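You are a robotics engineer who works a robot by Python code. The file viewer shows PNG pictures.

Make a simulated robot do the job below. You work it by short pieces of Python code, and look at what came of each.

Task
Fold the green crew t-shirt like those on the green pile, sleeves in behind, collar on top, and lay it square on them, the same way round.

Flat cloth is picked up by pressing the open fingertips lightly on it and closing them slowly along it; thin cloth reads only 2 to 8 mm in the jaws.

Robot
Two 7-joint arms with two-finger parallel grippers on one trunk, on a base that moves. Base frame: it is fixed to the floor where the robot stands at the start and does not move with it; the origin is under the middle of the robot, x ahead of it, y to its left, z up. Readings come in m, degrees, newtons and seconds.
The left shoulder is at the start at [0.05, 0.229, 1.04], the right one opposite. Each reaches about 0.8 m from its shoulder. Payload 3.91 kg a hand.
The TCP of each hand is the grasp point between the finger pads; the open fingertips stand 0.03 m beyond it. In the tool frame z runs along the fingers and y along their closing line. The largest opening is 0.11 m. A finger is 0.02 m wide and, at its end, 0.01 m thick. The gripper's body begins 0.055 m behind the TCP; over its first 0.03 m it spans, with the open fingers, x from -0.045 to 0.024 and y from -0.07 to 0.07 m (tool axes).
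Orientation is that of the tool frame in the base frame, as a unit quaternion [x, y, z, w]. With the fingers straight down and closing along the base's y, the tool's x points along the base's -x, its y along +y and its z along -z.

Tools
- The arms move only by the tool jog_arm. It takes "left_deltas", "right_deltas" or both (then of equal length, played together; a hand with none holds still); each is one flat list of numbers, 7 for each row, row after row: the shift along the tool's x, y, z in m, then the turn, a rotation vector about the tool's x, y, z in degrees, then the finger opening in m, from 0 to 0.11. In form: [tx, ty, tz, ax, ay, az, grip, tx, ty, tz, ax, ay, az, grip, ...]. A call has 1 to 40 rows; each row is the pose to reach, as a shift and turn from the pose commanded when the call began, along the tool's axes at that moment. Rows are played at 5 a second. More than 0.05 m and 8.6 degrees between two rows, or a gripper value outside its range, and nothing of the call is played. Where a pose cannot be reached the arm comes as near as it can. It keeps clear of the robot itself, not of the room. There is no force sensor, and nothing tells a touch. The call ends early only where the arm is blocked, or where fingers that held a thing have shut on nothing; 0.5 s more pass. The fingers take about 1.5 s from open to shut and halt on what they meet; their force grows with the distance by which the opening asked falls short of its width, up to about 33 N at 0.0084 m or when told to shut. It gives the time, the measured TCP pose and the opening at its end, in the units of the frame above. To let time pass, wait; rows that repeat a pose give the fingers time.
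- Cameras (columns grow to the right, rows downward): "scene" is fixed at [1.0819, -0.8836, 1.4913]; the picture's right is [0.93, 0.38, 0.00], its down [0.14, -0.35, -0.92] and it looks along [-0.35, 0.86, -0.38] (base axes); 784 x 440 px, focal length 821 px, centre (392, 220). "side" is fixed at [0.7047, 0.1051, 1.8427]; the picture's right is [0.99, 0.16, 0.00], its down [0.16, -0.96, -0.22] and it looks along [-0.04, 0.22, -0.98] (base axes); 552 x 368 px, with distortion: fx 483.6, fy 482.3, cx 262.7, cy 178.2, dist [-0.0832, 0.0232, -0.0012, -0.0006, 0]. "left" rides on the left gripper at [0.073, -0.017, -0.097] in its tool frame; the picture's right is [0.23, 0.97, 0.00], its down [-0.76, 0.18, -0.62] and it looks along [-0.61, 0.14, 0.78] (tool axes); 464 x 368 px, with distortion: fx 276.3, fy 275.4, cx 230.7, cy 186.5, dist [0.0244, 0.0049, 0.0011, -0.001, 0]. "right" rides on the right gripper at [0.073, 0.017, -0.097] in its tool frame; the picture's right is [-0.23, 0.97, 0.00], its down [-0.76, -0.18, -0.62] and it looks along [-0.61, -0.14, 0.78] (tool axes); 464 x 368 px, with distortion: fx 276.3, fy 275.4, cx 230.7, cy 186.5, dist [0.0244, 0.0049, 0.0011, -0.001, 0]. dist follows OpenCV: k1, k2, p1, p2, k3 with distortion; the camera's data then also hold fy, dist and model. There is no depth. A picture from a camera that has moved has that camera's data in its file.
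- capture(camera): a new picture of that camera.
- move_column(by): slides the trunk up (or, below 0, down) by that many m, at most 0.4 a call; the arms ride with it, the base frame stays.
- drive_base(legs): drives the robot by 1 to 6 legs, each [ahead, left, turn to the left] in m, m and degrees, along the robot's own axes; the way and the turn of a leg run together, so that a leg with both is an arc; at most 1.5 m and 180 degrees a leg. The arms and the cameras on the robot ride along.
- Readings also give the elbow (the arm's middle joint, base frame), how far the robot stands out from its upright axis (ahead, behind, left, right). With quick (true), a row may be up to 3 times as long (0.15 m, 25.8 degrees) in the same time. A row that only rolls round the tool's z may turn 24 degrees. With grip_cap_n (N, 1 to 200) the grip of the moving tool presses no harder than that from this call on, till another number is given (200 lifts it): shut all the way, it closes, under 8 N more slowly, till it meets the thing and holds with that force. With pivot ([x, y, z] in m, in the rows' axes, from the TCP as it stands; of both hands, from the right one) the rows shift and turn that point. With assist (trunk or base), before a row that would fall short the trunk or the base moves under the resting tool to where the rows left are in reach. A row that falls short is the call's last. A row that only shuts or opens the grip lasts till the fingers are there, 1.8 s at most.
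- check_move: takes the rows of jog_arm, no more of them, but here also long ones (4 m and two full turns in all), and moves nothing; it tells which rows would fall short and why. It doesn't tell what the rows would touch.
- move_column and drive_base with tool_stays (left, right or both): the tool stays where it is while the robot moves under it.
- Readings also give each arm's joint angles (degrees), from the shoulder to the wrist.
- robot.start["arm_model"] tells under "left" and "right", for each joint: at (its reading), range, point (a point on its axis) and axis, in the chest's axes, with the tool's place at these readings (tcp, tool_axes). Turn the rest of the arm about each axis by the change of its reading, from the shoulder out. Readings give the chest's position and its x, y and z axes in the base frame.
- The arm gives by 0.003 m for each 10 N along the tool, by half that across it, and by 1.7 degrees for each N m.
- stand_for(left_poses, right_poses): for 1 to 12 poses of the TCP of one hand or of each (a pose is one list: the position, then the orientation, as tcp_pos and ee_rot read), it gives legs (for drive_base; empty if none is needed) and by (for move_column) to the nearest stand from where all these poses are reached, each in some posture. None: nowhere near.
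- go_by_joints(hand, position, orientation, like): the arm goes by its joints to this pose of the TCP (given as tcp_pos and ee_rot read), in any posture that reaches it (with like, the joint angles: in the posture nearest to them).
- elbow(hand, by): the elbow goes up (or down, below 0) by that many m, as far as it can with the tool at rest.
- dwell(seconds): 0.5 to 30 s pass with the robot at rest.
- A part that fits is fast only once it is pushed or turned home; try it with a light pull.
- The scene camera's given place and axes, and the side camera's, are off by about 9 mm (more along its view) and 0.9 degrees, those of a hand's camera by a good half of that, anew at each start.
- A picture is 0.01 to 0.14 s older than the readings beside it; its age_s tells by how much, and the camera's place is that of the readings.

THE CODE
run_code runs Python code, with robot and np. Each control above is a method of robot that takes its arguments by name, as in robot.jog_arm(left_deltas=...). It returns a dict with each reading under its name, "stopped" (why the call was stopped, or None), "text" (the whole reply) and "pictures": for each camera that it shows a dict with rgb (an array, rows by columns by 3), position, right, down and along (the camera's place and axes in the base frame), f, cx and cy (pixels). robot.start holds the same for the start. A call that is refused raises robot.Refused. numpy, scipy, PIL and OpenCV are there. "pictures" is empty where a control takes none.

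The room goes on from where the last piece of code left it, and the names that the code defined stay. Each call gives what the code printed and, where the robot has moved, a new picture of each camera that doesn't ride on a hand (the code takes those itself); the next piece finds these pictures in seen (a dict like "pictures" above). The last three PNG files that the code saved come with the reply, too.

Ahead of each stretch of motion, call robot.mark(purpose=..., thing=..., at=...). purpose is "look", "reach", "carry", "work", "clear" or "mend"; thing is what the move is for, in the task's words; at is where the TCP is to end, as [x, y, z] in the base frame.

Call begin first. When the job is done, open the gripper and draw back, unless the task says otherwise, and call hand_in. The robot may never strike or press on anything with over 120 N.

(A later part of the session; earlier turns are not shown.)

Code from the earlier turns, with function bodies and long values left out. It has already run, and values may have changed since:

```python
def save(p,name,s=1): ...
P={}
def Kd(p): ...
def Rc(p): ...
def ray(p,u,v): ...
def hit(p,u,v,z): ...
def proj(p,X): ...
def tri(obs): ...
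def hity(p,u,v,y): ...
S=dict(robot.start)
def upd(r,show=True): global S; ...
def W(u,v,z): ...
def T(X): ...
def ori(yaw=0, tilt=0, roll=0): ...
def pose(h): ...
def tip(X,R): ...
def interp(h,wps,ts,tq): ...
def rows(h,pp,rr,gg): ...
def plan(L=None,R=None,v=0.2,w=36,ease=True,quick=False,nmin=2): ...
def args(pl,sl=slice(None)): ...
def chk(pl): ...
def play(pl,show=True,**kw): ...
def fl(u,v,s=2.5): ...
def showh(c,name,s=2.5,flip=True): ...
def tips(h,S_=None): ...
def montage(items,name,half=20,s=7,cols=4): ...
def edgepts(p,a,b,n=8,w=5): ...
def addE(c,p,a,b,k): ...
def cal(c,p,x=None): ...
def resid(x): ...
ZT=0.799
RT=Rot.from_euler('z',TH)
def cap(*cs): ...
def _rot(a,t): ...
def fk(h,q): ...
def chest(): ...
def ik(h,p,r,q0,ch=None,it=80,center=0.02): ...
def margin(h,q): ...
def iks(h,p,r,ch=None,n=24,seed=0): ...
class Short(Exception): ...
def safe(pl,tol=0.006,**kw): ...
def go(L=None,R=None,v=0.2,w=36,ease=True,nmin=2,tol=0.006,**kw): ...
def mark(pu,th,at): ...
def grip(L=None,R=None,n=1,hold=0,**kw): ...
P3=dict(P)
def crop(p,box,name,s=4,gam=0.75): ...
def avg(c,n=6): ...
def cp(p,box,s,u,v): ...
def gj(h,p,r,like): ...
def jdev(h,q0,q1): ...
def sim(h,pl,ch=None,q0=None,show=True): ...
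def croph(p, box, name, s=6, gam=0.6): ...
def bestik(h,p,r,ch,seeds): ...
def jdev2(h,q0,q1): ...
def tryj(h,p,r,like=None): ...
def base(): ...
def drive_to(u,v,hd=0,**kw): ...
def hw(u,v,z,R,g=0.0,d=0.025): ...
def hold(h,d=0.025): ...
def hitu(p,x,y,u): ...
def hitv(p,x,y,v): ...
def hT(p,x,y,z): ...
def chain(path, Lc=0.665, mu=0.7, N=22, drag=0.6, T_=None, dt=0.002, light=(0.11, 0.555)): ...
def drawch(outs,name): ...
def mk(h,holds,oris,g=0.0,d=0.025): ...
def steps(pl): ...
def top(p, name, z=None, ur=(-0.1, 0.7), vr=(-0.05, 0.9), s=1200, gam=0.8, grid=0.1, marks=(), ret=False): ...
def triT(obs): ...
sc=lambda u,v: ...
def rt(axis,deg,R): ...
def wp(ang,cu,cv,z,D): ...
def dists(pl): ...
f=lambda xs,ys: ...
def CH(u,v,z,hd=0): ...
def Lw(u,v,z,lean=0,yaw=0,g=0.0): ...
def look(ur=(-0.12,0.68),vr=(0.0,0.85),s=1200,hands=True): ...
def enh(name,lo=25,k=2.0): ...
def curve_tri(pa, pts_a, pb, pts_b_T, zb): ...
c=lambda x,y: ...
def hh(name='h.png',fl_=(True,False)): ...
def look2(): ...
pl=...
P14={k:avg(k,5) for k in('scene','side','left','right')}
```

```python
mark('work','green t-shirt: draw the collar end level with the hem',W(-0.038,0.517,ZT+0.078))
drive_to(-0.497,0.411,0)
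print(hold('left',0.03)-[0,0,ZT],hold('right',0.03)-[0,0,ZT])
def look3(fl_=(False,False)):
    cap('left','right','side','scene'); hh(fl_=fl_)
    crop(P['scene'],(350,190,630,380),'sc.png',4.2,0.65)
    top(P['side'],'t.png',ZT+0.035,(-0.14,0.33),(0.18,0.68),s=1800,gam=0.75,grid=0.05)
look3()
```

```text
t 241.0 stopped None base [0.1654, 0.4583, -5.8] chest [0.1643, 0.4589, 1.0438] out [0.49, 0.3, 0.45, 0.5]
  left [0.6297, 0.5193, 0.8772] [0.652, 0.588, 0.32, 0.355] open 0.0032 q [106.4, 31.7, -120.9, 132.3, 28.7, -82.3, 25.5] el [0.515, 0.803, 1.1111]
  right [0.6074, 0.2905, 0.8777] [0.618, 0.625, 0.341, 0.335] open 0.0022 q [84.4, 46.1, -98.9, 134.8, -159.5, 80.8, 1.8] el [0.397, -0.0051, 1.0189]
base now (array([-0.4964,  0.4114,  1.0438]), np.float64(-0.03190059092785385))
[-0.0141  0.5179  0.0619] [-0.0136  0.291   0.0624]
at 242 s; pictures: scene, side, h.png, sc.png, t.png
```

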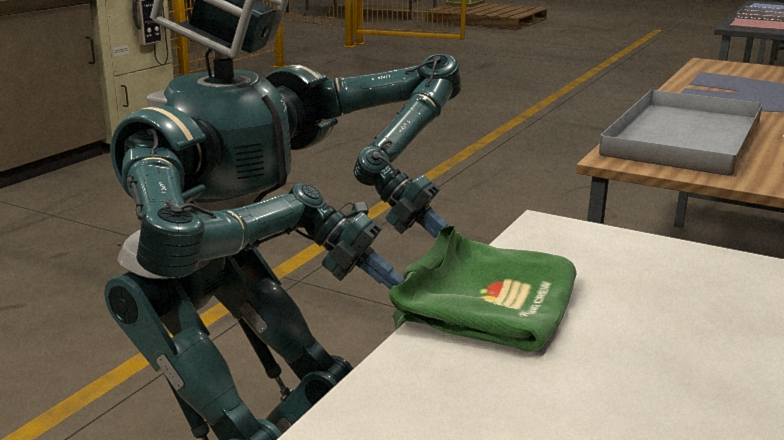

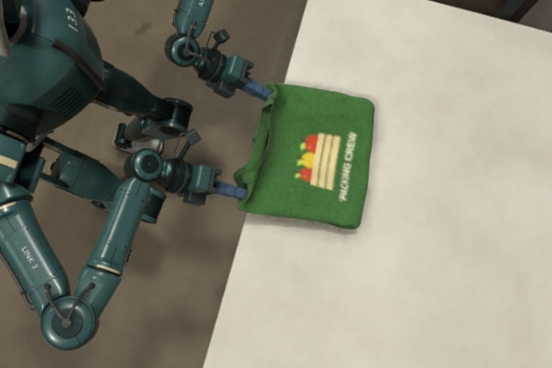

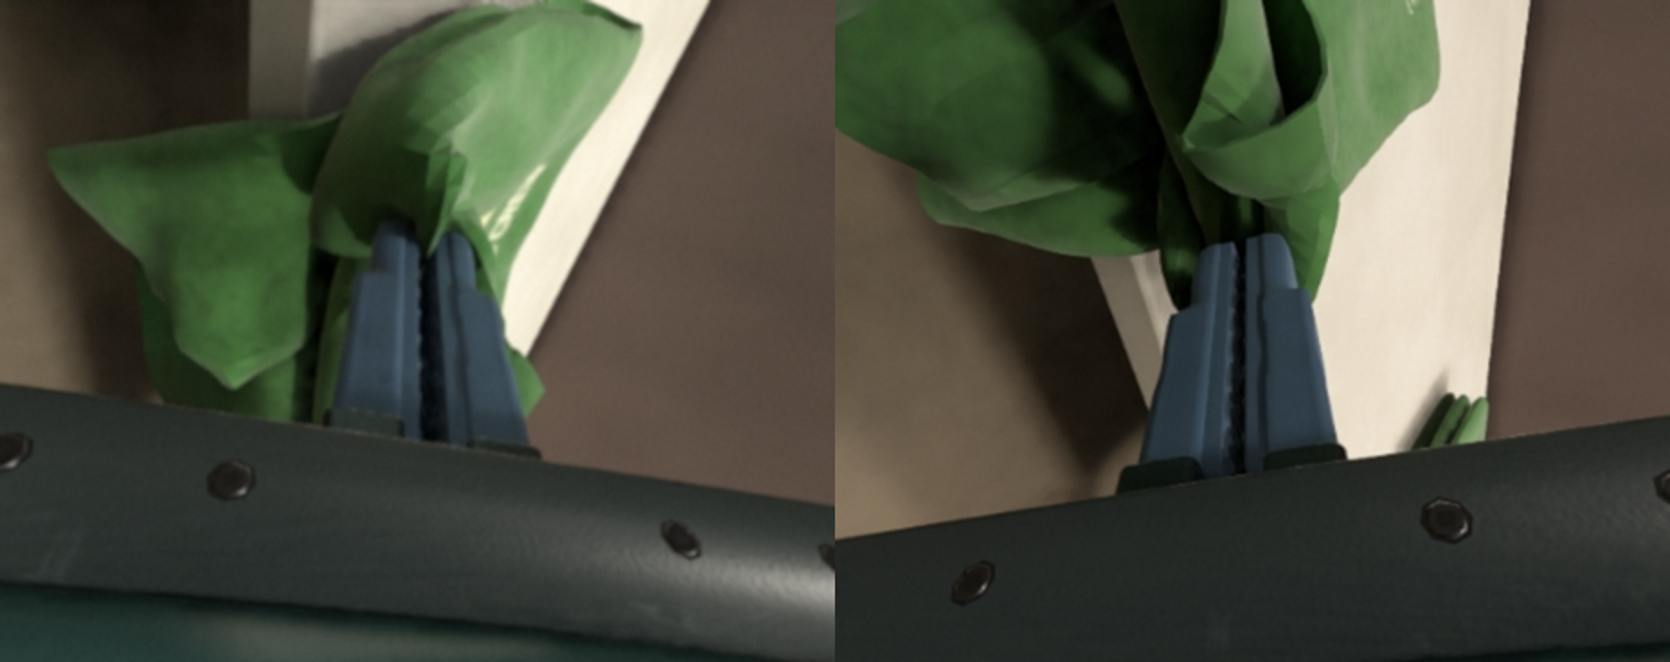

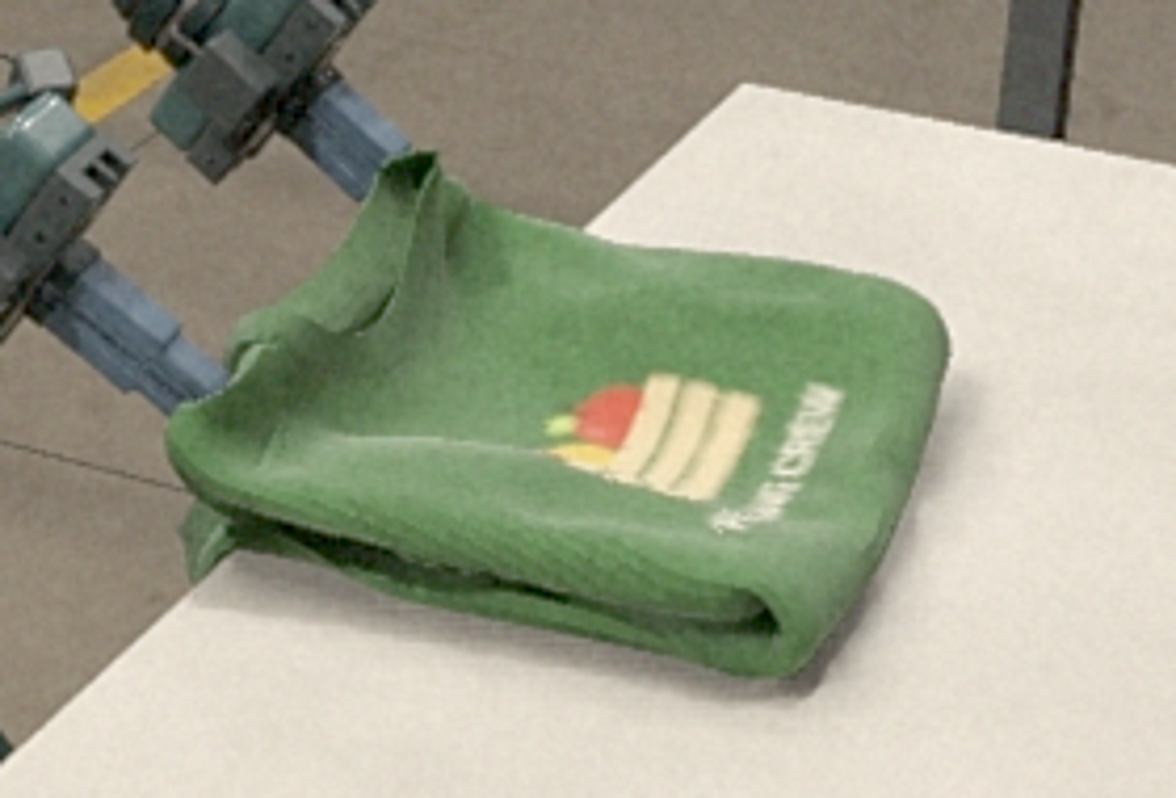

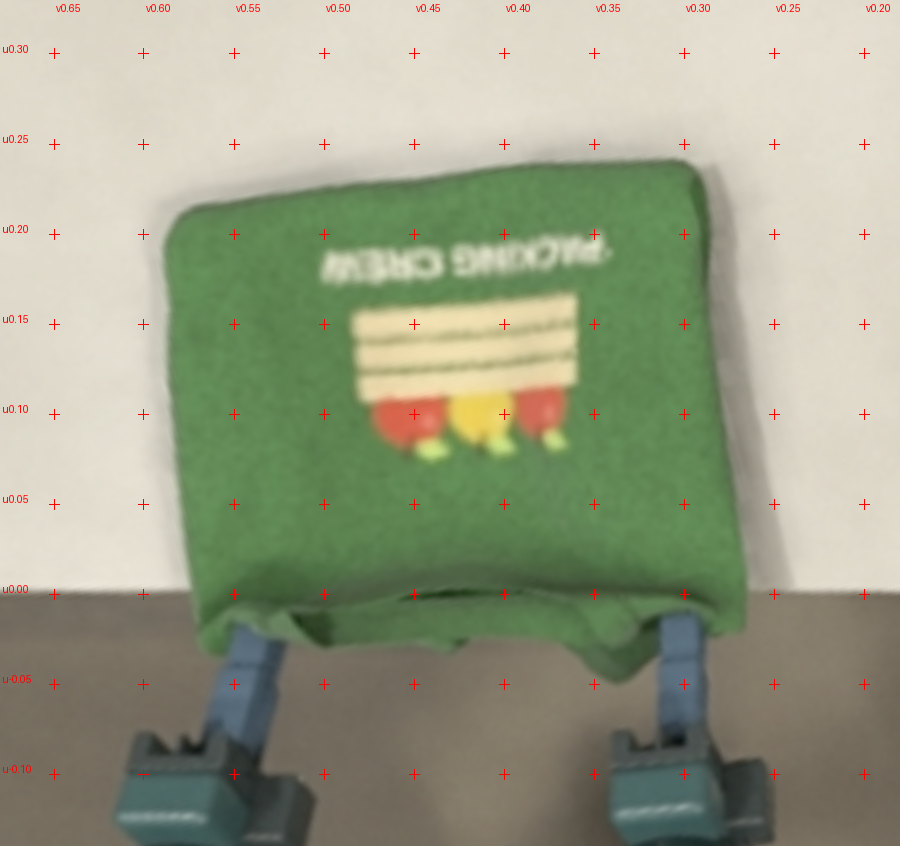

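```python
ql=S['left_joint angles']; qr=S['right_joint angles']
for bu,cz in((-0.58,1.043),(-0.68,1.043),(-0.75,1.043),(-0.68,0.95),(-0.62,1.15)):
  for yaw,tilt in((0,80),(20,75),(30,70),(30,85),(45,80)):
    ch=CH(bu,0.411,cz); out=[]
    for h,q0,(u,v),sg in(('left',ql,(-0.01,0.50),-1),('right',qr,(-0.01,0.32),1)):
        R=ori(sg*yaw,tilt,90); p_,_,_=hw(u,v,ZT+0.01,R,d=0.03)
        q,e,a,el=ik(h,p_,R,q0,ch,it=120); out.append('%s m%.0f e%.0f q=%s elz%.2f'%(h[0],margin(h,q),e*1000,q.round(0),el[2]))
    print(bu,cz,yaw,tilt,' | '.join(out))
```

```text
-0.58 1.043 0 80 l m35 e0 q=[ 37.  28. -66. 109. -31. -69. -12.] elz0.82 | r m1 e16 q=[ 106.    3. -146.  109. -163.   85.   62.] elz1.11
-0.58 1.043 20 75 l m31 e0 q=[ 48.  43. -74. 113. -14. -47. -12.] elz0.89 | r m1 e7 q=[   5.   -9.   -6.  113. -163.   47. -111.] elz0.74
-0.58 1.043 30 70 l m33 e0 q=[ 54.  48. -77. 111.   3. -34. -22.] elz0.92 | r m11 e0 q=[  15.   17.  -20.  111. -153.   48.  -93.] elz0.76
-0.58 1.043 30 85 l m37 e0 q=[ 44.  47. -74. 107. -40. -29.   9.] elz0.89 | r m24 e0 q=[   6.   10.  -14.  107. -140.   29. -116.] elz0.74
-0.58 1.043 45 80 l m42 e0 q=[ 55.  51. -80. 102. -51.  -7.  27.] elz0.92 | r m42 e0 q=[  31.   44.  -48.  102. -114.   13. -106.] elz0.85
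-0.68 1.043 0 80 l m46 e0 q=[ 51.  23. -71.  87. -24. -58.  -6.] elz0.86 | r m1 e11 q=[ 102.    3. -146.   88. -163.   66.   58.] elz1.09
-0.68 1.043 20 75 l m54 e0 q=[ 57.  34. -75.  90.  -7. -34. -14.] elz0.90 | r m1 e2 q=[  24.    1.  -13.   90. -163.   38.  -99.] elz0.77
-0.68 1.043 30 70 l m57 e0 q=[ 66.  38. -83.  87.  13. -22. -27.] elz0.94 | r m19 e0 q=[  37.   23.  -36.   87. -145.   35.  -86.] elz0.82
-0.68 1.043 30 85 l m59 e0 q=[ 54.  36. -75.  83. -46. -17.  20.] elz0.89 | r m33 e0 q=[  27.   16.  -26.   84. -131.   18. -113.] elz0.78
-0.68 1.043 45 80 l m57 e0 q=[ 49.  34. -59.  76. -62.  14.  27.] elz0.88 | r m42 e0 q=[  76.   38. -105.   76. -112.  -16.  -74.] elz0.98
-0.75 1.043 0 80 l m39 e0 q=[ 57.  16. -71.  67. -23. -47.  -2.] elz0.88 | r m1 e8 q=[  97.    1. -146.   67. -163.   53.   55.] elz1.06
-0.75 1.043 20 75 l m49 e0 q=[ 63.  26. -78.  69.  -3. -23. -15.] elz0.92 | r m5 e0 q=[  38.    5.  -21.   69. -159.   29.  -94.] elz0.81
-0.75 1.043 30 70 l m50 e0 q=[ 77.  28. -97.  65.  14.  -9. -17.] elz0.98 | r m34 e0 q=[  57.   24.  -59.   65. -130.   21.  -84.] elz0.89
-0.75 1.043 30 85 l m49 e0 q=[ 58.  26. -72.  61. -86.  -7.  60.] elz0.90 | r m47 e0 q=[  52.   24.  -60.   61. -104.   -1. -112.] elz0.87
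-0.75 1.043 45 80 l m45 e0 q=[ 57.  22. -56.  49. -47.  25.   7.] elz0.89 | r m29 e0 q=[  81.   23. -118.   49. -125.  -27.  -47.] elz0.99
-0.68 0.95 0 80 l m48 e0 q=[ 62.  26. -72.  96. -10. -66. -12.] elz0.82 | r m1 e10 q=[ 113.   11. -142.   96. -163.   64.   46.] elz1.06
-0.68 0.95 20 75 l m47 e0 q=[ 67.  37. -74.  97.  10. -41. -24.] elz0.85 | r m1 e5 q=[  41.   22.  -36.   97. -163.   47.  -64.] elz0.74
-0.68 0.95 30 70 l m51 e0 q=[ 73.  40. -79.  93.  34. -30. -43.] elz0.88 | r m22 e0 q=[  56.   34.  -53.   93. -142.   39.  -66.] elz0.81
-0.68 0.95 30 85 l m51 e0 q=[ 67.  41. -79.  93. -14. -21.  -2.] elz0.86 | r m22 e0 q=[  32.   15.  -21.   93. -142.   33. -100.] elz0.70
-0.68 0.95 45 80 l m58 e0 q=[ 77.  43. -89.  85. -35.   3.  25.] elz0.90 | r m41 e0 q=[  88.   42. -106.   85. -108.   -8.  -72.] elz0.94
-0.62 1.15 0 80 l m45 e0 q=[ 35.  22. -69.  84. -44. -56.   5.] elz0.91 | r m1 e26 q=[  88.   -1. -146.   86. -163.   78.   65.] elz1.12
-0.62 1.15 20 75 l m55 e0 q=[ 40.  34. -73.  89. -34. -33.   2.] elz0.95 | r m10 e0 q=[   8.   -5.   -7.   89. -154.   26. -120.] elz0.85
-0.62 1.15 30 70 l m56 e0 q=[ 48.  38. -79.  88. -20. -21.  -5.] elz0.98 | r m20 e0 q=[  15.   14.  -22.   88. -144.   29. -109.] elz0.86
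-0.62 1.15 30 85 l m58 e0 q=[ 39.  35. -73.  80. -81. -23.  45.] elz0.95 | r m48 e0 q=[  21.   25.  -42.   81. -114.   -4. -124.] elz0.89
-0.62 1.15 45 80 l m47 e0 q=[  59.   38. -100.   75. -109.  -23.   90.] elz1.02 | r m49 e0 q=[  58.   38.  -98.   75. -111.  -22.  -89.] elz1.01
at 242 s; pictures: none, as the robot has not moved
```

```python
import itertools,time
PA=84.5; e_=np.array([np.cos(np.radians(PA)),np.sin(np.radians(PA))]); n_=np.array([e_[1],-e_[0]])  # n_: toward +u
PF=np.array([0.293,-0.085])
def laypath(yl,yr,half=0.095,t0=15,t1=65):
    out={'left':[],'right':[]}
    for s,z,t in((0.03,1.15,t0),(0.12,1.06,(2*t0+t1)/3),(0.2,0.97,(t0+2*t1)/3),(0.275,0.89,t1),(0.35,0.90,t1)):
        c=PF-e_*s
        for h,sg,y in(('left',-1,yl),('right',1,yr)):
            X=c+n_*sg*half
            R=rt([-e_[1],e_[0],0],90-t,ori(PA+y,90,90))   # flat clamp pitched about the cloth's cross axis
            out[h].append(hw(X[0],X[1],z,R,0,0.03))
    return out
lp=laypath(-30,30); print((RT.inv()*lp['left'][0][1]).apply([0,0,1]).round(2),(RT.inv()*lp['left'][3][1]).apply([0,0,1]).round(2))
seeds={'left':[[90,30,-100,90,70,-70,0],[60,30,-70,90,0,-40,0]],'right':[[90,30,-80,80,-110,70,-60],[70,30,-80,70,-110,-20,-80]]}
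def score(h,wps,ch):
    q=None; ms=[]
    for p_,R,_ in wps:
        if q is None: sc,q,el=bestik(h,p_,R,ch,seeds[h][:1])
        else:
            q,e,a,el=ik(h,p_,R,q,ch,it=45); sc=margin(h,q) if(e<0.002 and a<1) else -100*e-a
        ms.append(sc)
    return ms
t0=time.time()
for yl,yr in((-30,30),(-45,0)):
  lp=laypath(yl,yr); res=[]
  for bv,hd,cz in itertools.product((-0.25,-0.35,-0.45,-0.55),(0,20,40),(1.1,1.22)):
    bu=-0.2 if hd==0 else(-0.22 if hd==20 else -0.25)
    ch=CH(bu,bv,cz,hd); a=score('left',lp['left'],ch); b=score('right',lp['right'],ch)
    res.append((min(a+b),bv,hd,cz,np.round(a),np.round(b)))
  res.sort(key=lambda x:-x[0]); print(yl,yr)
  for r in res[:7]: print(' ',r)
print(time.time()-t0)
```

```text
[ 0.52  0.18 -0.84] [ 0.57  0.73 -0.37]
-30 30
  (np.float64(-26.92144427010627), -0.55, 20, 1.22, array([34., 20., 12.,  1., -1.]), array([-27., -12.,  -5., -15., -11.]))
  (np.float64(-27.168583642322133), -0.35, 0, 1.22, array([  7.,   9.,  12., -11., -23.]), array([-27.,  -8.,  -6., -26., -20.]))
  (np.float64(-29.533273077265385), -0.35, 0, 1.1, array([ 12.,  15.,  16., -10., -27.]), array([-30., -10.,  -2.,  -8., -12.]))
  (np.float64(-31.071851336471028), -0.45, 40, 1.22, array([ 38.,  25.,   6., -13., -31.]), array([-12.,  20.,  20.,  -5.,  -5.]))
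  (np.float64(-31.170170106419995), -0.55, 20, 1.1, array([25., 24., 19.,  8., -1.]), array([-31., -14.,  -3.,   6.,  12.]))
  (np.float64(-36.62245098178276), -0.25, 0, 1.22, array([ 12.,  22.,  -1., -22., -34.]), array([-14.,  -5., -12., -29., -37.]))
  (np.float64(-37.78006420117751), -0.35, 20, 1.22, array([ 27.,  25.,   2., -10., -38.]), array([-12.,   5.,  13., -16., -16.]))
-45 0
  (np.float64(-8.88963785367083), -0.45, 20, 1.22, array([18., 11.,  6., -8.,  6.]), array([-9., 35., 50., 14., 12.]))
  (np.float64(-10.106492878675887), -0.55, 40, 1.22, array([53., 36., 28., 20.,  9.]), array([-10.,  48.,  60.,  21.,  19.]))
  (np.float64(-11.708242608269911), -0.45, 40, 1.22, array([ 43.,  34.,  17.,   6., -12.]), array([-2., 49., 51., 13., 10.]))
  (np.float64(-14.895653308578513), -0.55, 40, 1.1, array([44., 39., 26.,  9.,  7.]), array([-15.,  37.,  60.,  39.,  32.]))
  (np.float64(-14.915190167374405), -0.45, 20, 1.1, array([ 29.,  14.,  17.,   1., -15.]), array([-13.,  30.,  58.,  32.,  29.]))
  (np.float64(-18.048782020480317), -0.45, 40, 1.1, array([ 42.,  34.,  13.,   1., -18.]), array([-7., 37., 48., 15., -8.]))
  (np.float64(-22.367152531382054), -0.35, 0, 1.22, array([ -9.,  -2.,   9., -10., -19.]), array([-22.,  20.,  33.,   2.,   1.]))
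12.677687168121338
at 242 s; pictures: none, as the robot has not moved
```

```python
for bu,bv,hd in((-0.68,0.55,0),(-0.70,0.62,0),(-0.70,0.62,-15),(-0.66,0.68,-20)):
  for yr,tilt in((5,85),(15,85),(15,75)):
    ch=CH(bu,bv,1.043,hd); out=[]
    for h,q0,(u,v),y in(('left',ql,(-0.008,0.49),-20),('right',[37,23,-36,87,-145,35,-86],(-0.008,0.335),yr)):
      for du in(0,-0.09):
        R=ori(y,tilt,90); p_,_,_=hw(u+du,v,ZT-0.005,R,d=0.03)
        q,e,a,el=ik(h,p_,R,q0,ch,it=100); out.append('%s m%.0f e%.0f'%(h[0],margin(h,q),e*1000)+(' q=%s elz%.2f'%(q.round(0),el[2]) if du==0 else ''))
    print(bu,bv,hd,'|',yr,tilt,' | '.join(out))
P15={k:avg(k,5) for k in('scene','side','left','right')}
crop(P15['left'],(0,0,380,280),'a.png',3,0.55); crop(P15['right'],(0,0,380,280),'b.png',3,0.55); crop(P15['scene'],(375,215,480,345),'c.png',8,0.55)
```

```text
-0.68 0.55 0 | 5 85 l m32 e0 q=[ 53.   9. -77.  70. -37. -39.   5.] elz0.86 | l m39 e0 | r m9 e0 q=[  17.   -7.    8.   89. -155.   24. -124.] elz0.76 | r m9 e0
-0.68 0.55 0 | 15 85 l m32 e0 q=[ 53.   9. -77.  70. -37. -39.   5.] elz0.86 | l m39 e0 | r m26 e0 q=[  18.   12.   -6.   86. -138.   21. -118.] elz0.76 | r m24 e0
-0.68 0.55 0 | 15 75 l m33 e0 q=[ 58.  10. -78.  74. -14. -42. -11.] elz0.88 | l m39 e0 | r m13 e0 q=[  22.   14.   -7.   90. -151.   35. -103.] elz0.77 | r m12 e0
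-0.7 0.62 0 | 5 85 l m17 e0 q=[ 57.  -6. -78.  50. -41. -36.  11.] elz0.88 | l m25 e0 | r m21 e0 q=[  21.    8.    5.   82. -143.   21. -120.] elz0.76 | r m20 e0
-0.7 0.62 0 | 15 85 l m17 e0 q=[ 57.  -6. -78.  50. -41. -36.  11.] elz0.88 | l m25 e0 | r m45 e0 q=[  26.   33.  -23.   78. -119.    9. -113.] elz0.81 | r m37 e0
-0.7 0.62 0 | 15 75 l m18 e0 q=[ 61.  -5. -79.  54. -16. -38.  -9.] elz0.90 | l m26 e0 | r m30 e0 q=[  28.   31.  -18.   81. -134.   26. -100.] elz0.81 | r m26 e0
-0.7 0.62 -15 | 5 85 l m40 e0 q=[ 53.  17. -75.  73. -35. -48.   6.] elz0.86 | l m43 e0 | r m26 e0 q=[  35.    3.  -16.   63. -138.   13. -120.] elz0.80 | r m18 e0
-0.7 0.62 -15 | 15 85 l m40 e0 q=[ 53.  17. -75.  73. -35. -48.   6.] elz0.86 | l m43 e0 | r m49 e0 q=[  60.   26.  -80.   58.  -97.  -12. -104.] elz0.90 | r m39 e0
-0.7 0.62 -15 | 15 75 l m41 e0 q=[ 57.  18. -75.  76. -15. -50.  -7.] elz0.88 | l m44 e0 | r m41 e0 q=[  51.   22.  -53.   62. -123.   14.  -97.] elz0.87 | r m26 e0
-0.66 0.68 -20 | 5 85 l m38 e0 q=[ 50.  15. -74.  77. -35. -58.   3.] elz0.85 | l m37 e0 | r m37 e0 q=[  37.   14.  -31.   65. -126.    9. -116.] elz0.81 | r m29 e0
-0.66 0.68 -20 | 15 85 l m38 e0 q=[ 50.  15. -74.  77. -35. -58.   3.] elz0.85 | l m37 e0 | r m52 e0 q=[  68.   29.  -95.   59. -106.  -18.  -84.] elz0.93 | r m59 e0
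-0.66 0.68 -20 | 15 75 l m39 e0 q=[ 55.  16. -75.  80. -17. -61.  -6.] elz0.87 | l m39 e0 | r m51 e0 q=[  58.   28.  -68.   63.  -88.    8. -120.] elz0.90 | r m41 e0
at 242 s; pictures: a.png, b.png, c.png
```

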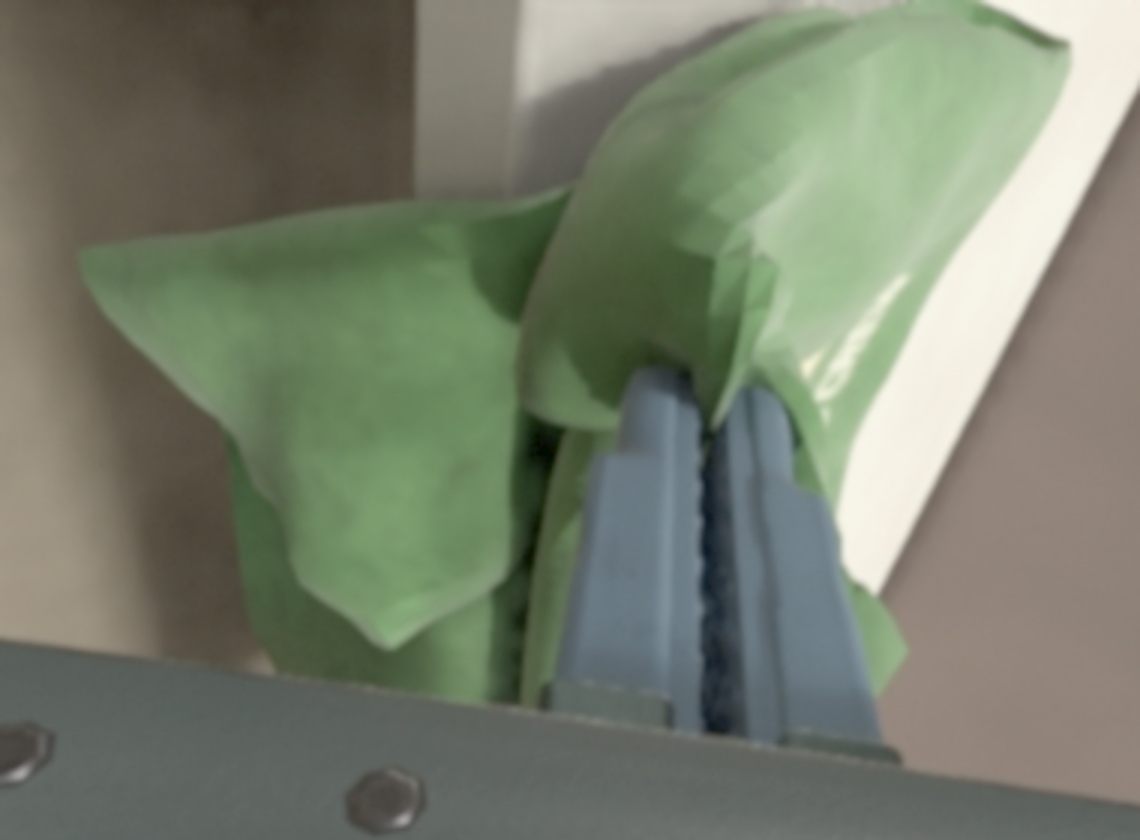

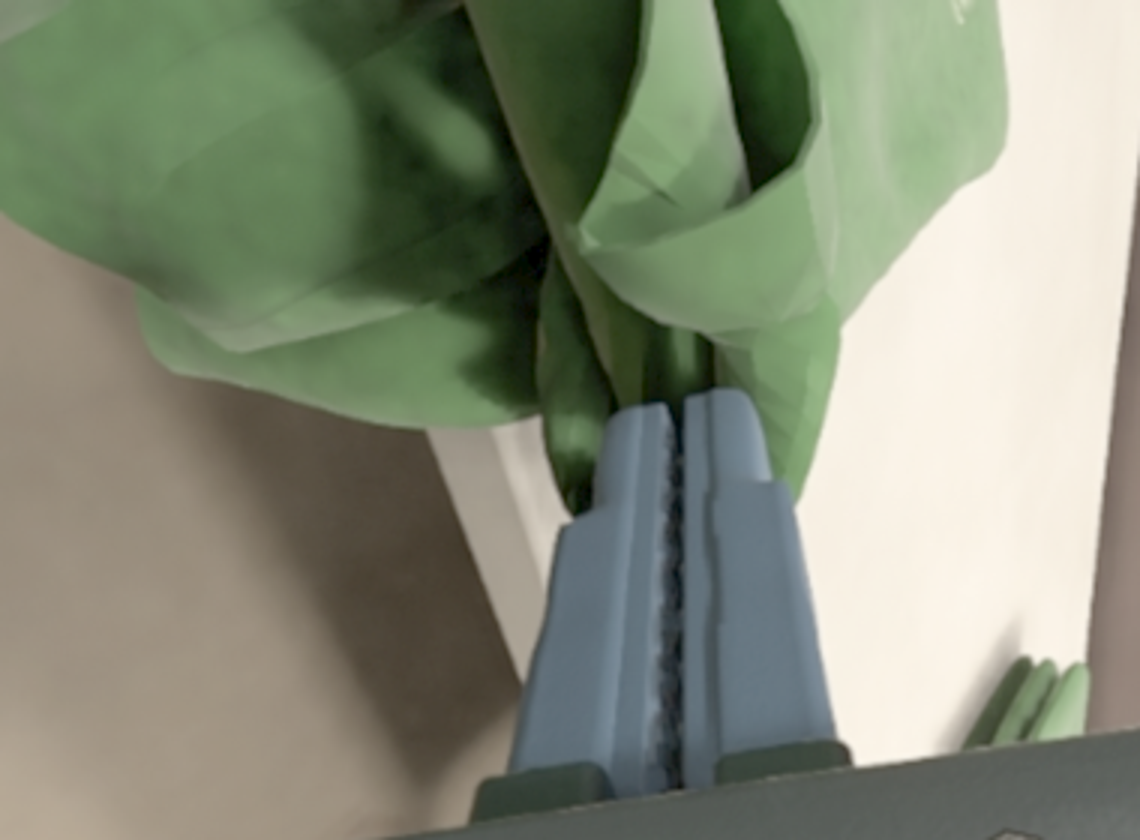

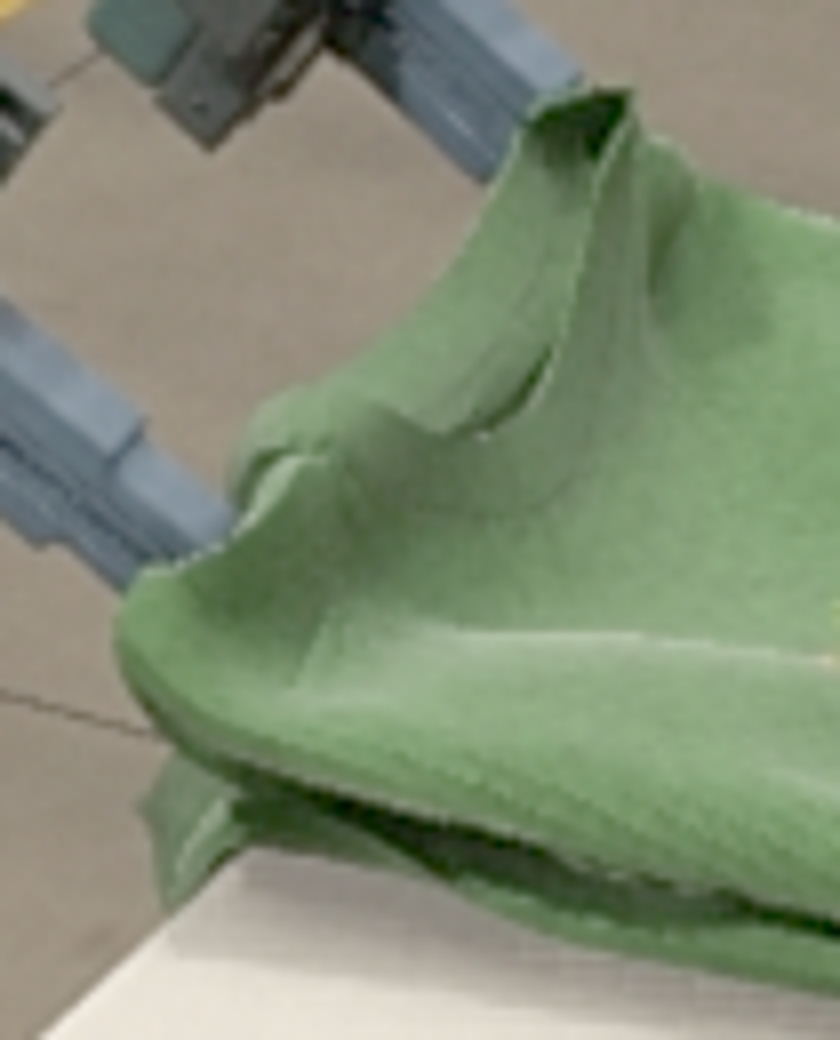

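```python
pL=P15['left'];pR=P15['right']
def show(p,px,us=(-0.01,-0.025,-0.04,-0.055)): print(px,[ (hitu(p,px[0]/3,px[1]/3,u)-[0,0,ZT]).round(3) for u in us])
print('table edge',hT(pL,520/3,100/3,ZT).round(3),hitu(pL,416/3,100/3,0.0).round(3)-[0,0,ZT])
for px in[(80,255),(230,430),(385,648),(520,205),(300,215),(260,660)]: show(pL,px)
print('right')
for px in[(150,350),(235,350),(420,428),(0,215)]: show(pR,px)
for px in[(392,316),(395,329)]: print(px,[(hitv(P15['scene'],*px,v)-[0,0,ZT]).round(3) for v in(0.31,0.34,0.37)])
```

```text
table edge [0.006 0.55  0.799] [ 0.     0.544 -0.02 ]
(80, 255) [array([-0.01 ,  0.471, -0.134]), array([-0.025,  0.486, -0.103]), array([-0.04 ,  0.501, -0.071]), array([-0.055,  0.516, -0.04 ])]
(230, 430) [array([-0.01 ,  0.444, -0.078]), array([-0.025,  0.462, -0.054]), array([-0.04 ,  0.48 , -0.029]), array([-0.055,  0.499, -0.005])]
(385, 648) [array([-0.01 ,  0.401, -0.018]), array([-0.025,  0.424, -0.001]), array([-0.04 ,  0.448,  0.015]), array([-0.055,  0.472,  0.032])]
(520, 205) [array([-0.01 ,  0.539,  0.015]), array([-0.025,  0.545,  0.028]), array([-0.04 ,  0.551,  0.041]), array([-0.055,  0.557,  0.053])]
(300, 215) [array([-0.01 ,  0.516, -0.043]), array([-0.025,  0.525, -0.023]), array([-0.04 ,  0.534, -0.003]), array([-0.055,  0.543,  0.017])]
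(260, 660) [array([-0.01 ,  0.349, -0.079]), array([-0.025,  0.38 , -0.054]), array([-0.04,  0.41, -0.03]), array([-0.055,  0.44 , -0.005])]
right
(150, 350) [array([-0.01 ,  0.295, -0.132]), array([-0.025,  0.303, -0.093]), array([-0.04 ,  0.311, -0.054]), array([-0.055,  0.319, -0.014])]
(235, 350) [array([-0.01 ,  0.298, -0.083]), array([-0.025,  0.305, -0.051]), array([-0.04 ,  0.313, -0.019]), array([-0.055,  0.321,  0.014])]
(420, 428) [array([-0.01 ,  0.283, -0.017]), array([-0.025,  0.292,  0.006]), array([-0.04 ,  0.302,  0.029]), array([-0.055,  0.312,  0.052])]
(0, 215) [array([-0.01 ,  0.334, -0.179]), array([-0.025,  0.337, -0.133]), array([-0.04 ,  0.339, -0.087]), array([-0.055,  0.341, -0.041])]
(392, 316) [array([-0.034,  0.31 , -0.009]), array([-0.049,  0.34 , -0.027]), array([-0.065,  0.37 , -0.046])]
(395, 329) [array([-0.027,  0.31 , -0.033]), array([-0.043,  0.34 , -0.052]), array([-0.058,  0.37 , -0.071])]
at 242 s; pictures: none, as the robot has not moved
```

```python
mark('mend','green t-shirt: move the half fold nearer the hem',W(0.41,0.53,ZT+0.29))
def both(pts,vl,vr,rl=90,rr=90,yr=0):
    n=len(pts); f=lambda x:(x if hasattr(x,'__len__') else [x]*n)
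    L=[hw(u,a,ZT+z,ori(0,t,r),0,0.03) for (u,z,t),a,r in zip(pts,f(vl),f(rl))]
    R=[hw(u,a,ZT+z,ori(y,t,r),0,0.03) for (u,z,t),a,r,y in zip(pts,f(vr),f(rr),f(yr))]
    return L,R
L,R=both([(0.035,0.12,53),(0.10,0.185,49),(0.18,0.24,46),(0.265,0.268,45)],[0.521,0.526,0.53,0.532],[0.295,0.30,0.304,0.306],yr=[4,2,0,0])
go(L,R,v=0.16,tol=0.012)
look2()
```

```text
t 244.8 stopped None base [0.1651, 0.4583, -5.8] chest [0.1642, 0.459, 1.0429] out [0.77, 0.3, 0.31, 0.3]
  left [0.9127, 0.505, 1.0872] [0.684, 0.621, 0.256, 0.285] open 0.0032 q [111.3, 6.5, -101.6, 35.2, 87.2, -62.6, -57.9] el [0.5279, 0.6681, 1.152]
  right [0.89, 0.2799, 1.0885] [0.686, 0.618, 0.257, 0.286] open 0.0022 q [105.6, 3.9, -82.0, 32.6, -111.6, 68.6, -59.0] el [0.488, 0.195, 1.129]
  err left [-0.0001 -0.     -0.001 ] 0.2 T [0.2437 0.532  1.0872]
  err right [-0.0002 -0.0002  0.0003] 0.3 T [0.2436 0.3057 1.0885]
   ["left joints allow a turn about the tool's z of: [110.0, -230.0]", "right joints allow a turn about the tool's z of: [230.0, -110.0]"]
at 247 s; pictures: scene, side, h.png, sc.png, t.png
```

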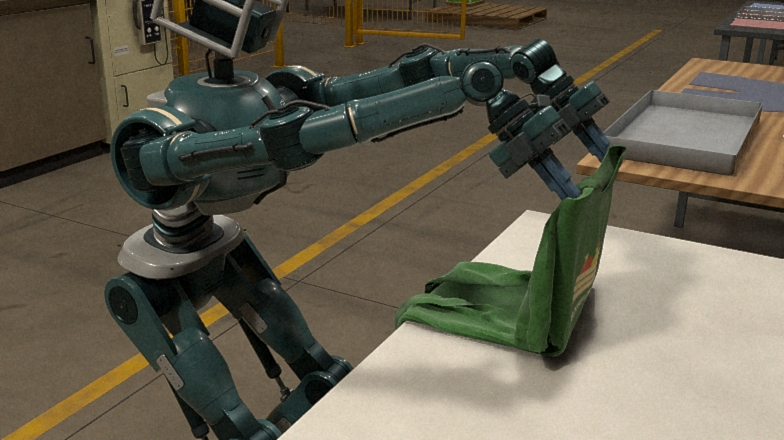

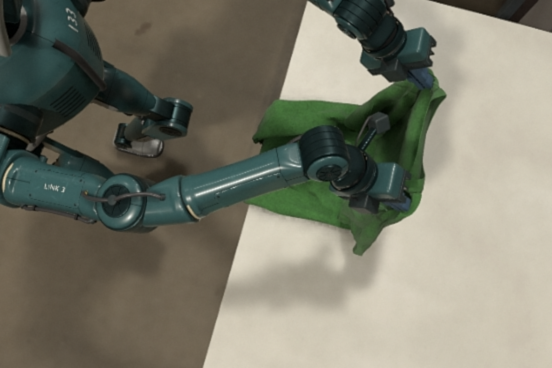

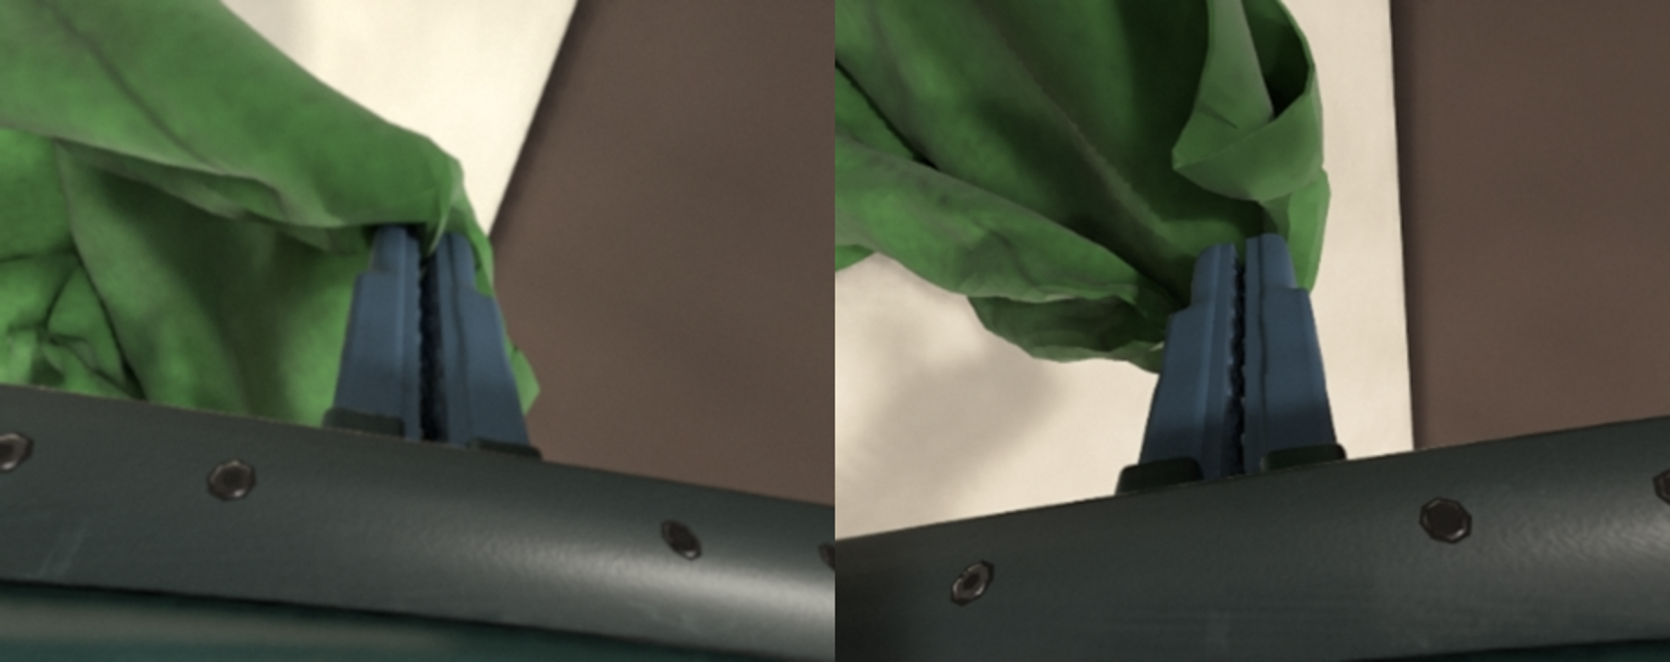

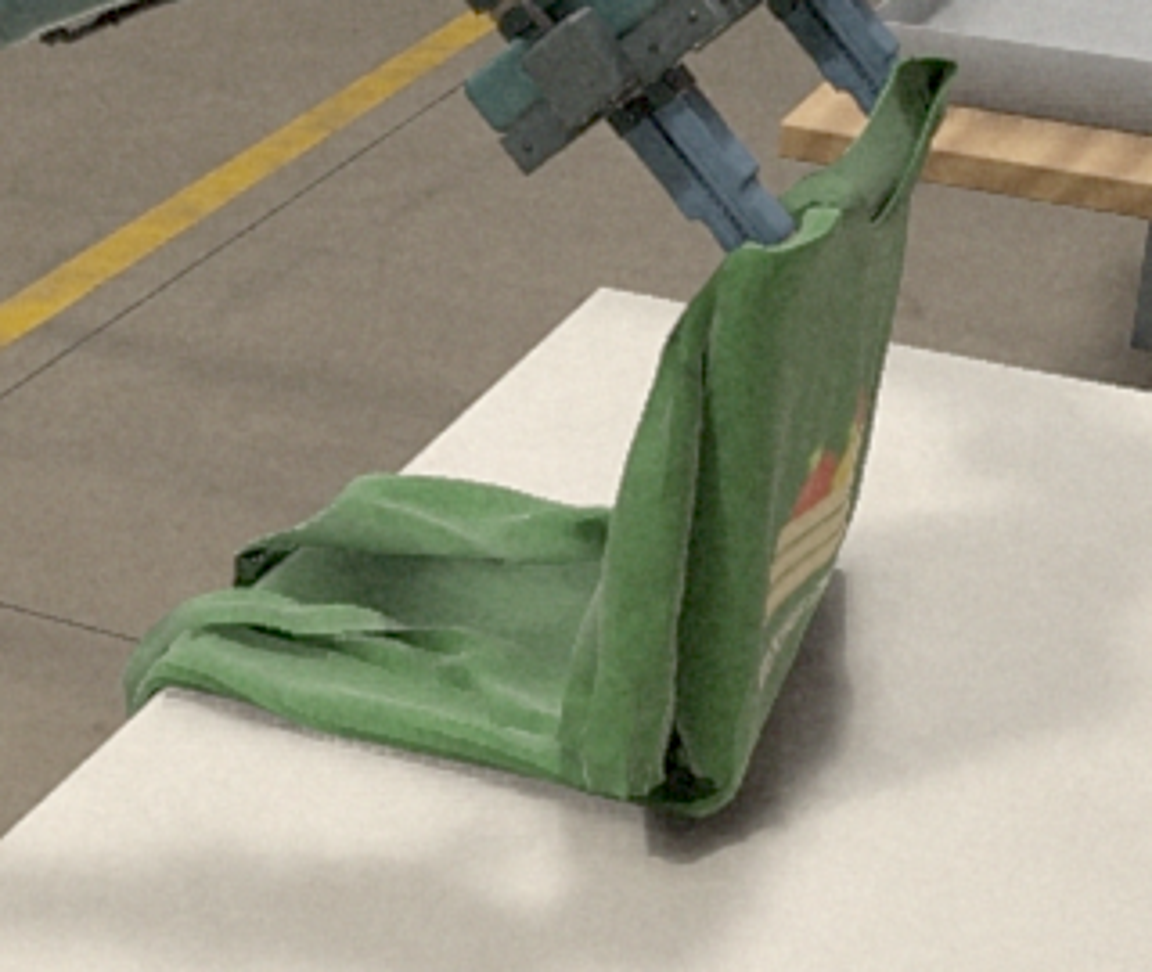

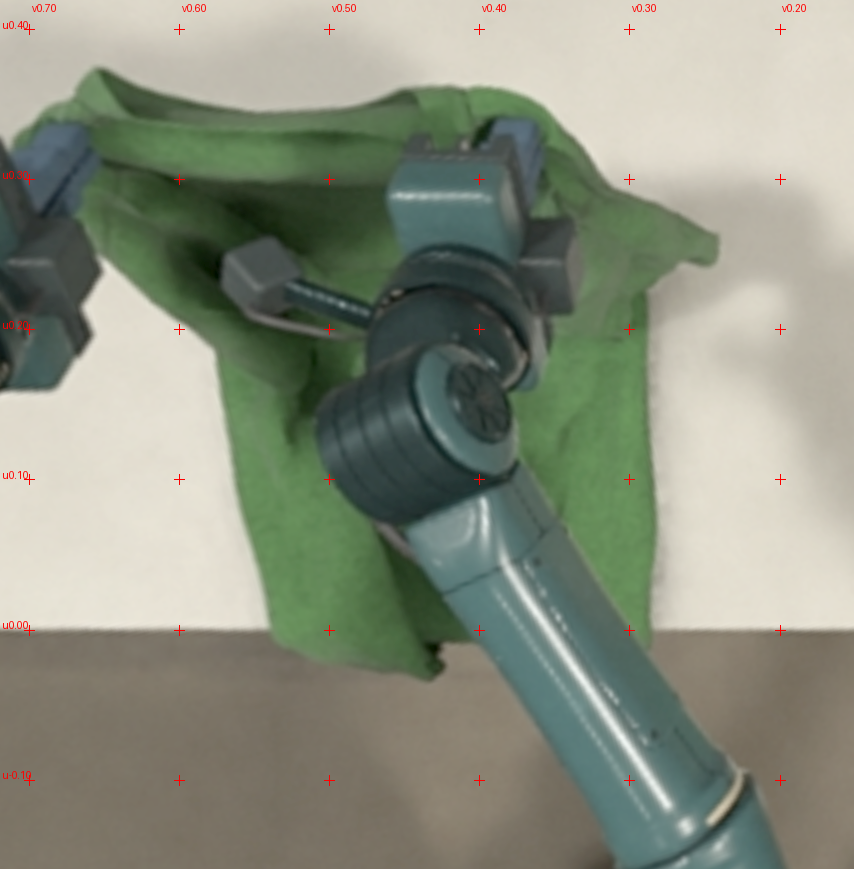

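```python
go(L=[hw(0.258,0.542,ZT+0.268,ori(0,48,80),0,0.03)],R=[hw(0.255,0.385,ZT+0.268,ori(12,53,138),0,0.03)],v=0.12,w=40,tol=0.012)
drive_to(-0.325,0.411,0)
print(hold('left',0.03)-[0,0,ZT],hold('right',0.03)-[0,0,ZT])
cap('left','right','side','scene'); hh(fl_=(False,False))
crop(P['scene'],(360,130,784,400),'sc.png',3,0.65)
top(P['side'],'t.png',ZT+0.015,(-0.16,0.55),(0.15,0.72),s=1400,gam=0.7)
```

```text
t 249.4 stopped None base [0.1652, 0.4583, -5.8] chest [0.1642, 0.459, 1.0429] out [0.76, 0.3, 0.35, 0.31]
  left [0.9062, 0.5158, 1.0873] [0.624, 0.668, 0.245, 0.322] open 0.0032 q [112.6, 12.4, -102.7, 46.3, 83.3, -60.3, -41.9] el [0.5249, 0.7012, 1.157]
  right [0.8846, 0.355, 1.0843] [0.816, 0.37, 0.423, 0.135] open 0.0022 q [101.7, 5.7, -78.3, 46.5, -116.7, 61.2, -9.7] el [0.4911, 0.1842, 1.1101]
  err left [0.0005 0.     0.0002] 0.4 T [0.2362 0.5421 1.0873]
  err right [-0.0008 -0.     -0.0008] 0.6 T [0.2307 0.3799 1.0843]
   ["left joints allow a turn about the tool's z of: [130.0, -210.0]", "right joints allow a turn about the tool's z of: [190.0, -160.0]"]
t 251.5 stopped None base [0.3358, 0.4408, -5.7] chest [0.334, 0.442, 1.0428] out [0.76, 0.3, 0.35, 0.31]
  left [1.0755, 0.4986, 1.0872] [0.624, 0.668, 0.245, 0.322] open 0.0032 q [112.6, 12.4, -102.7, 46.3, 83.3, -60.3, -41.9] el [0.6949, 0.6842, 1.1569]
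  right [1.0541, 0.3385, 1.0847] [0.816, 0.37, 0.423, 0.135] open 0.0022 q [101.8, 5.7, -78.3, 46.5, -116.7, 61.3, -9.7] el [0.6609, 0.168, 1.11]
base now (array([-0.3258,  0.4115,  1.0428]), np.float64(-0.03190050449266984))
[0.4285 0.5419 0.268 ] [0.4243 0.3856 0.2675]
at 253 s; pictures: scene, side, h.png, sc.png, t.png
```

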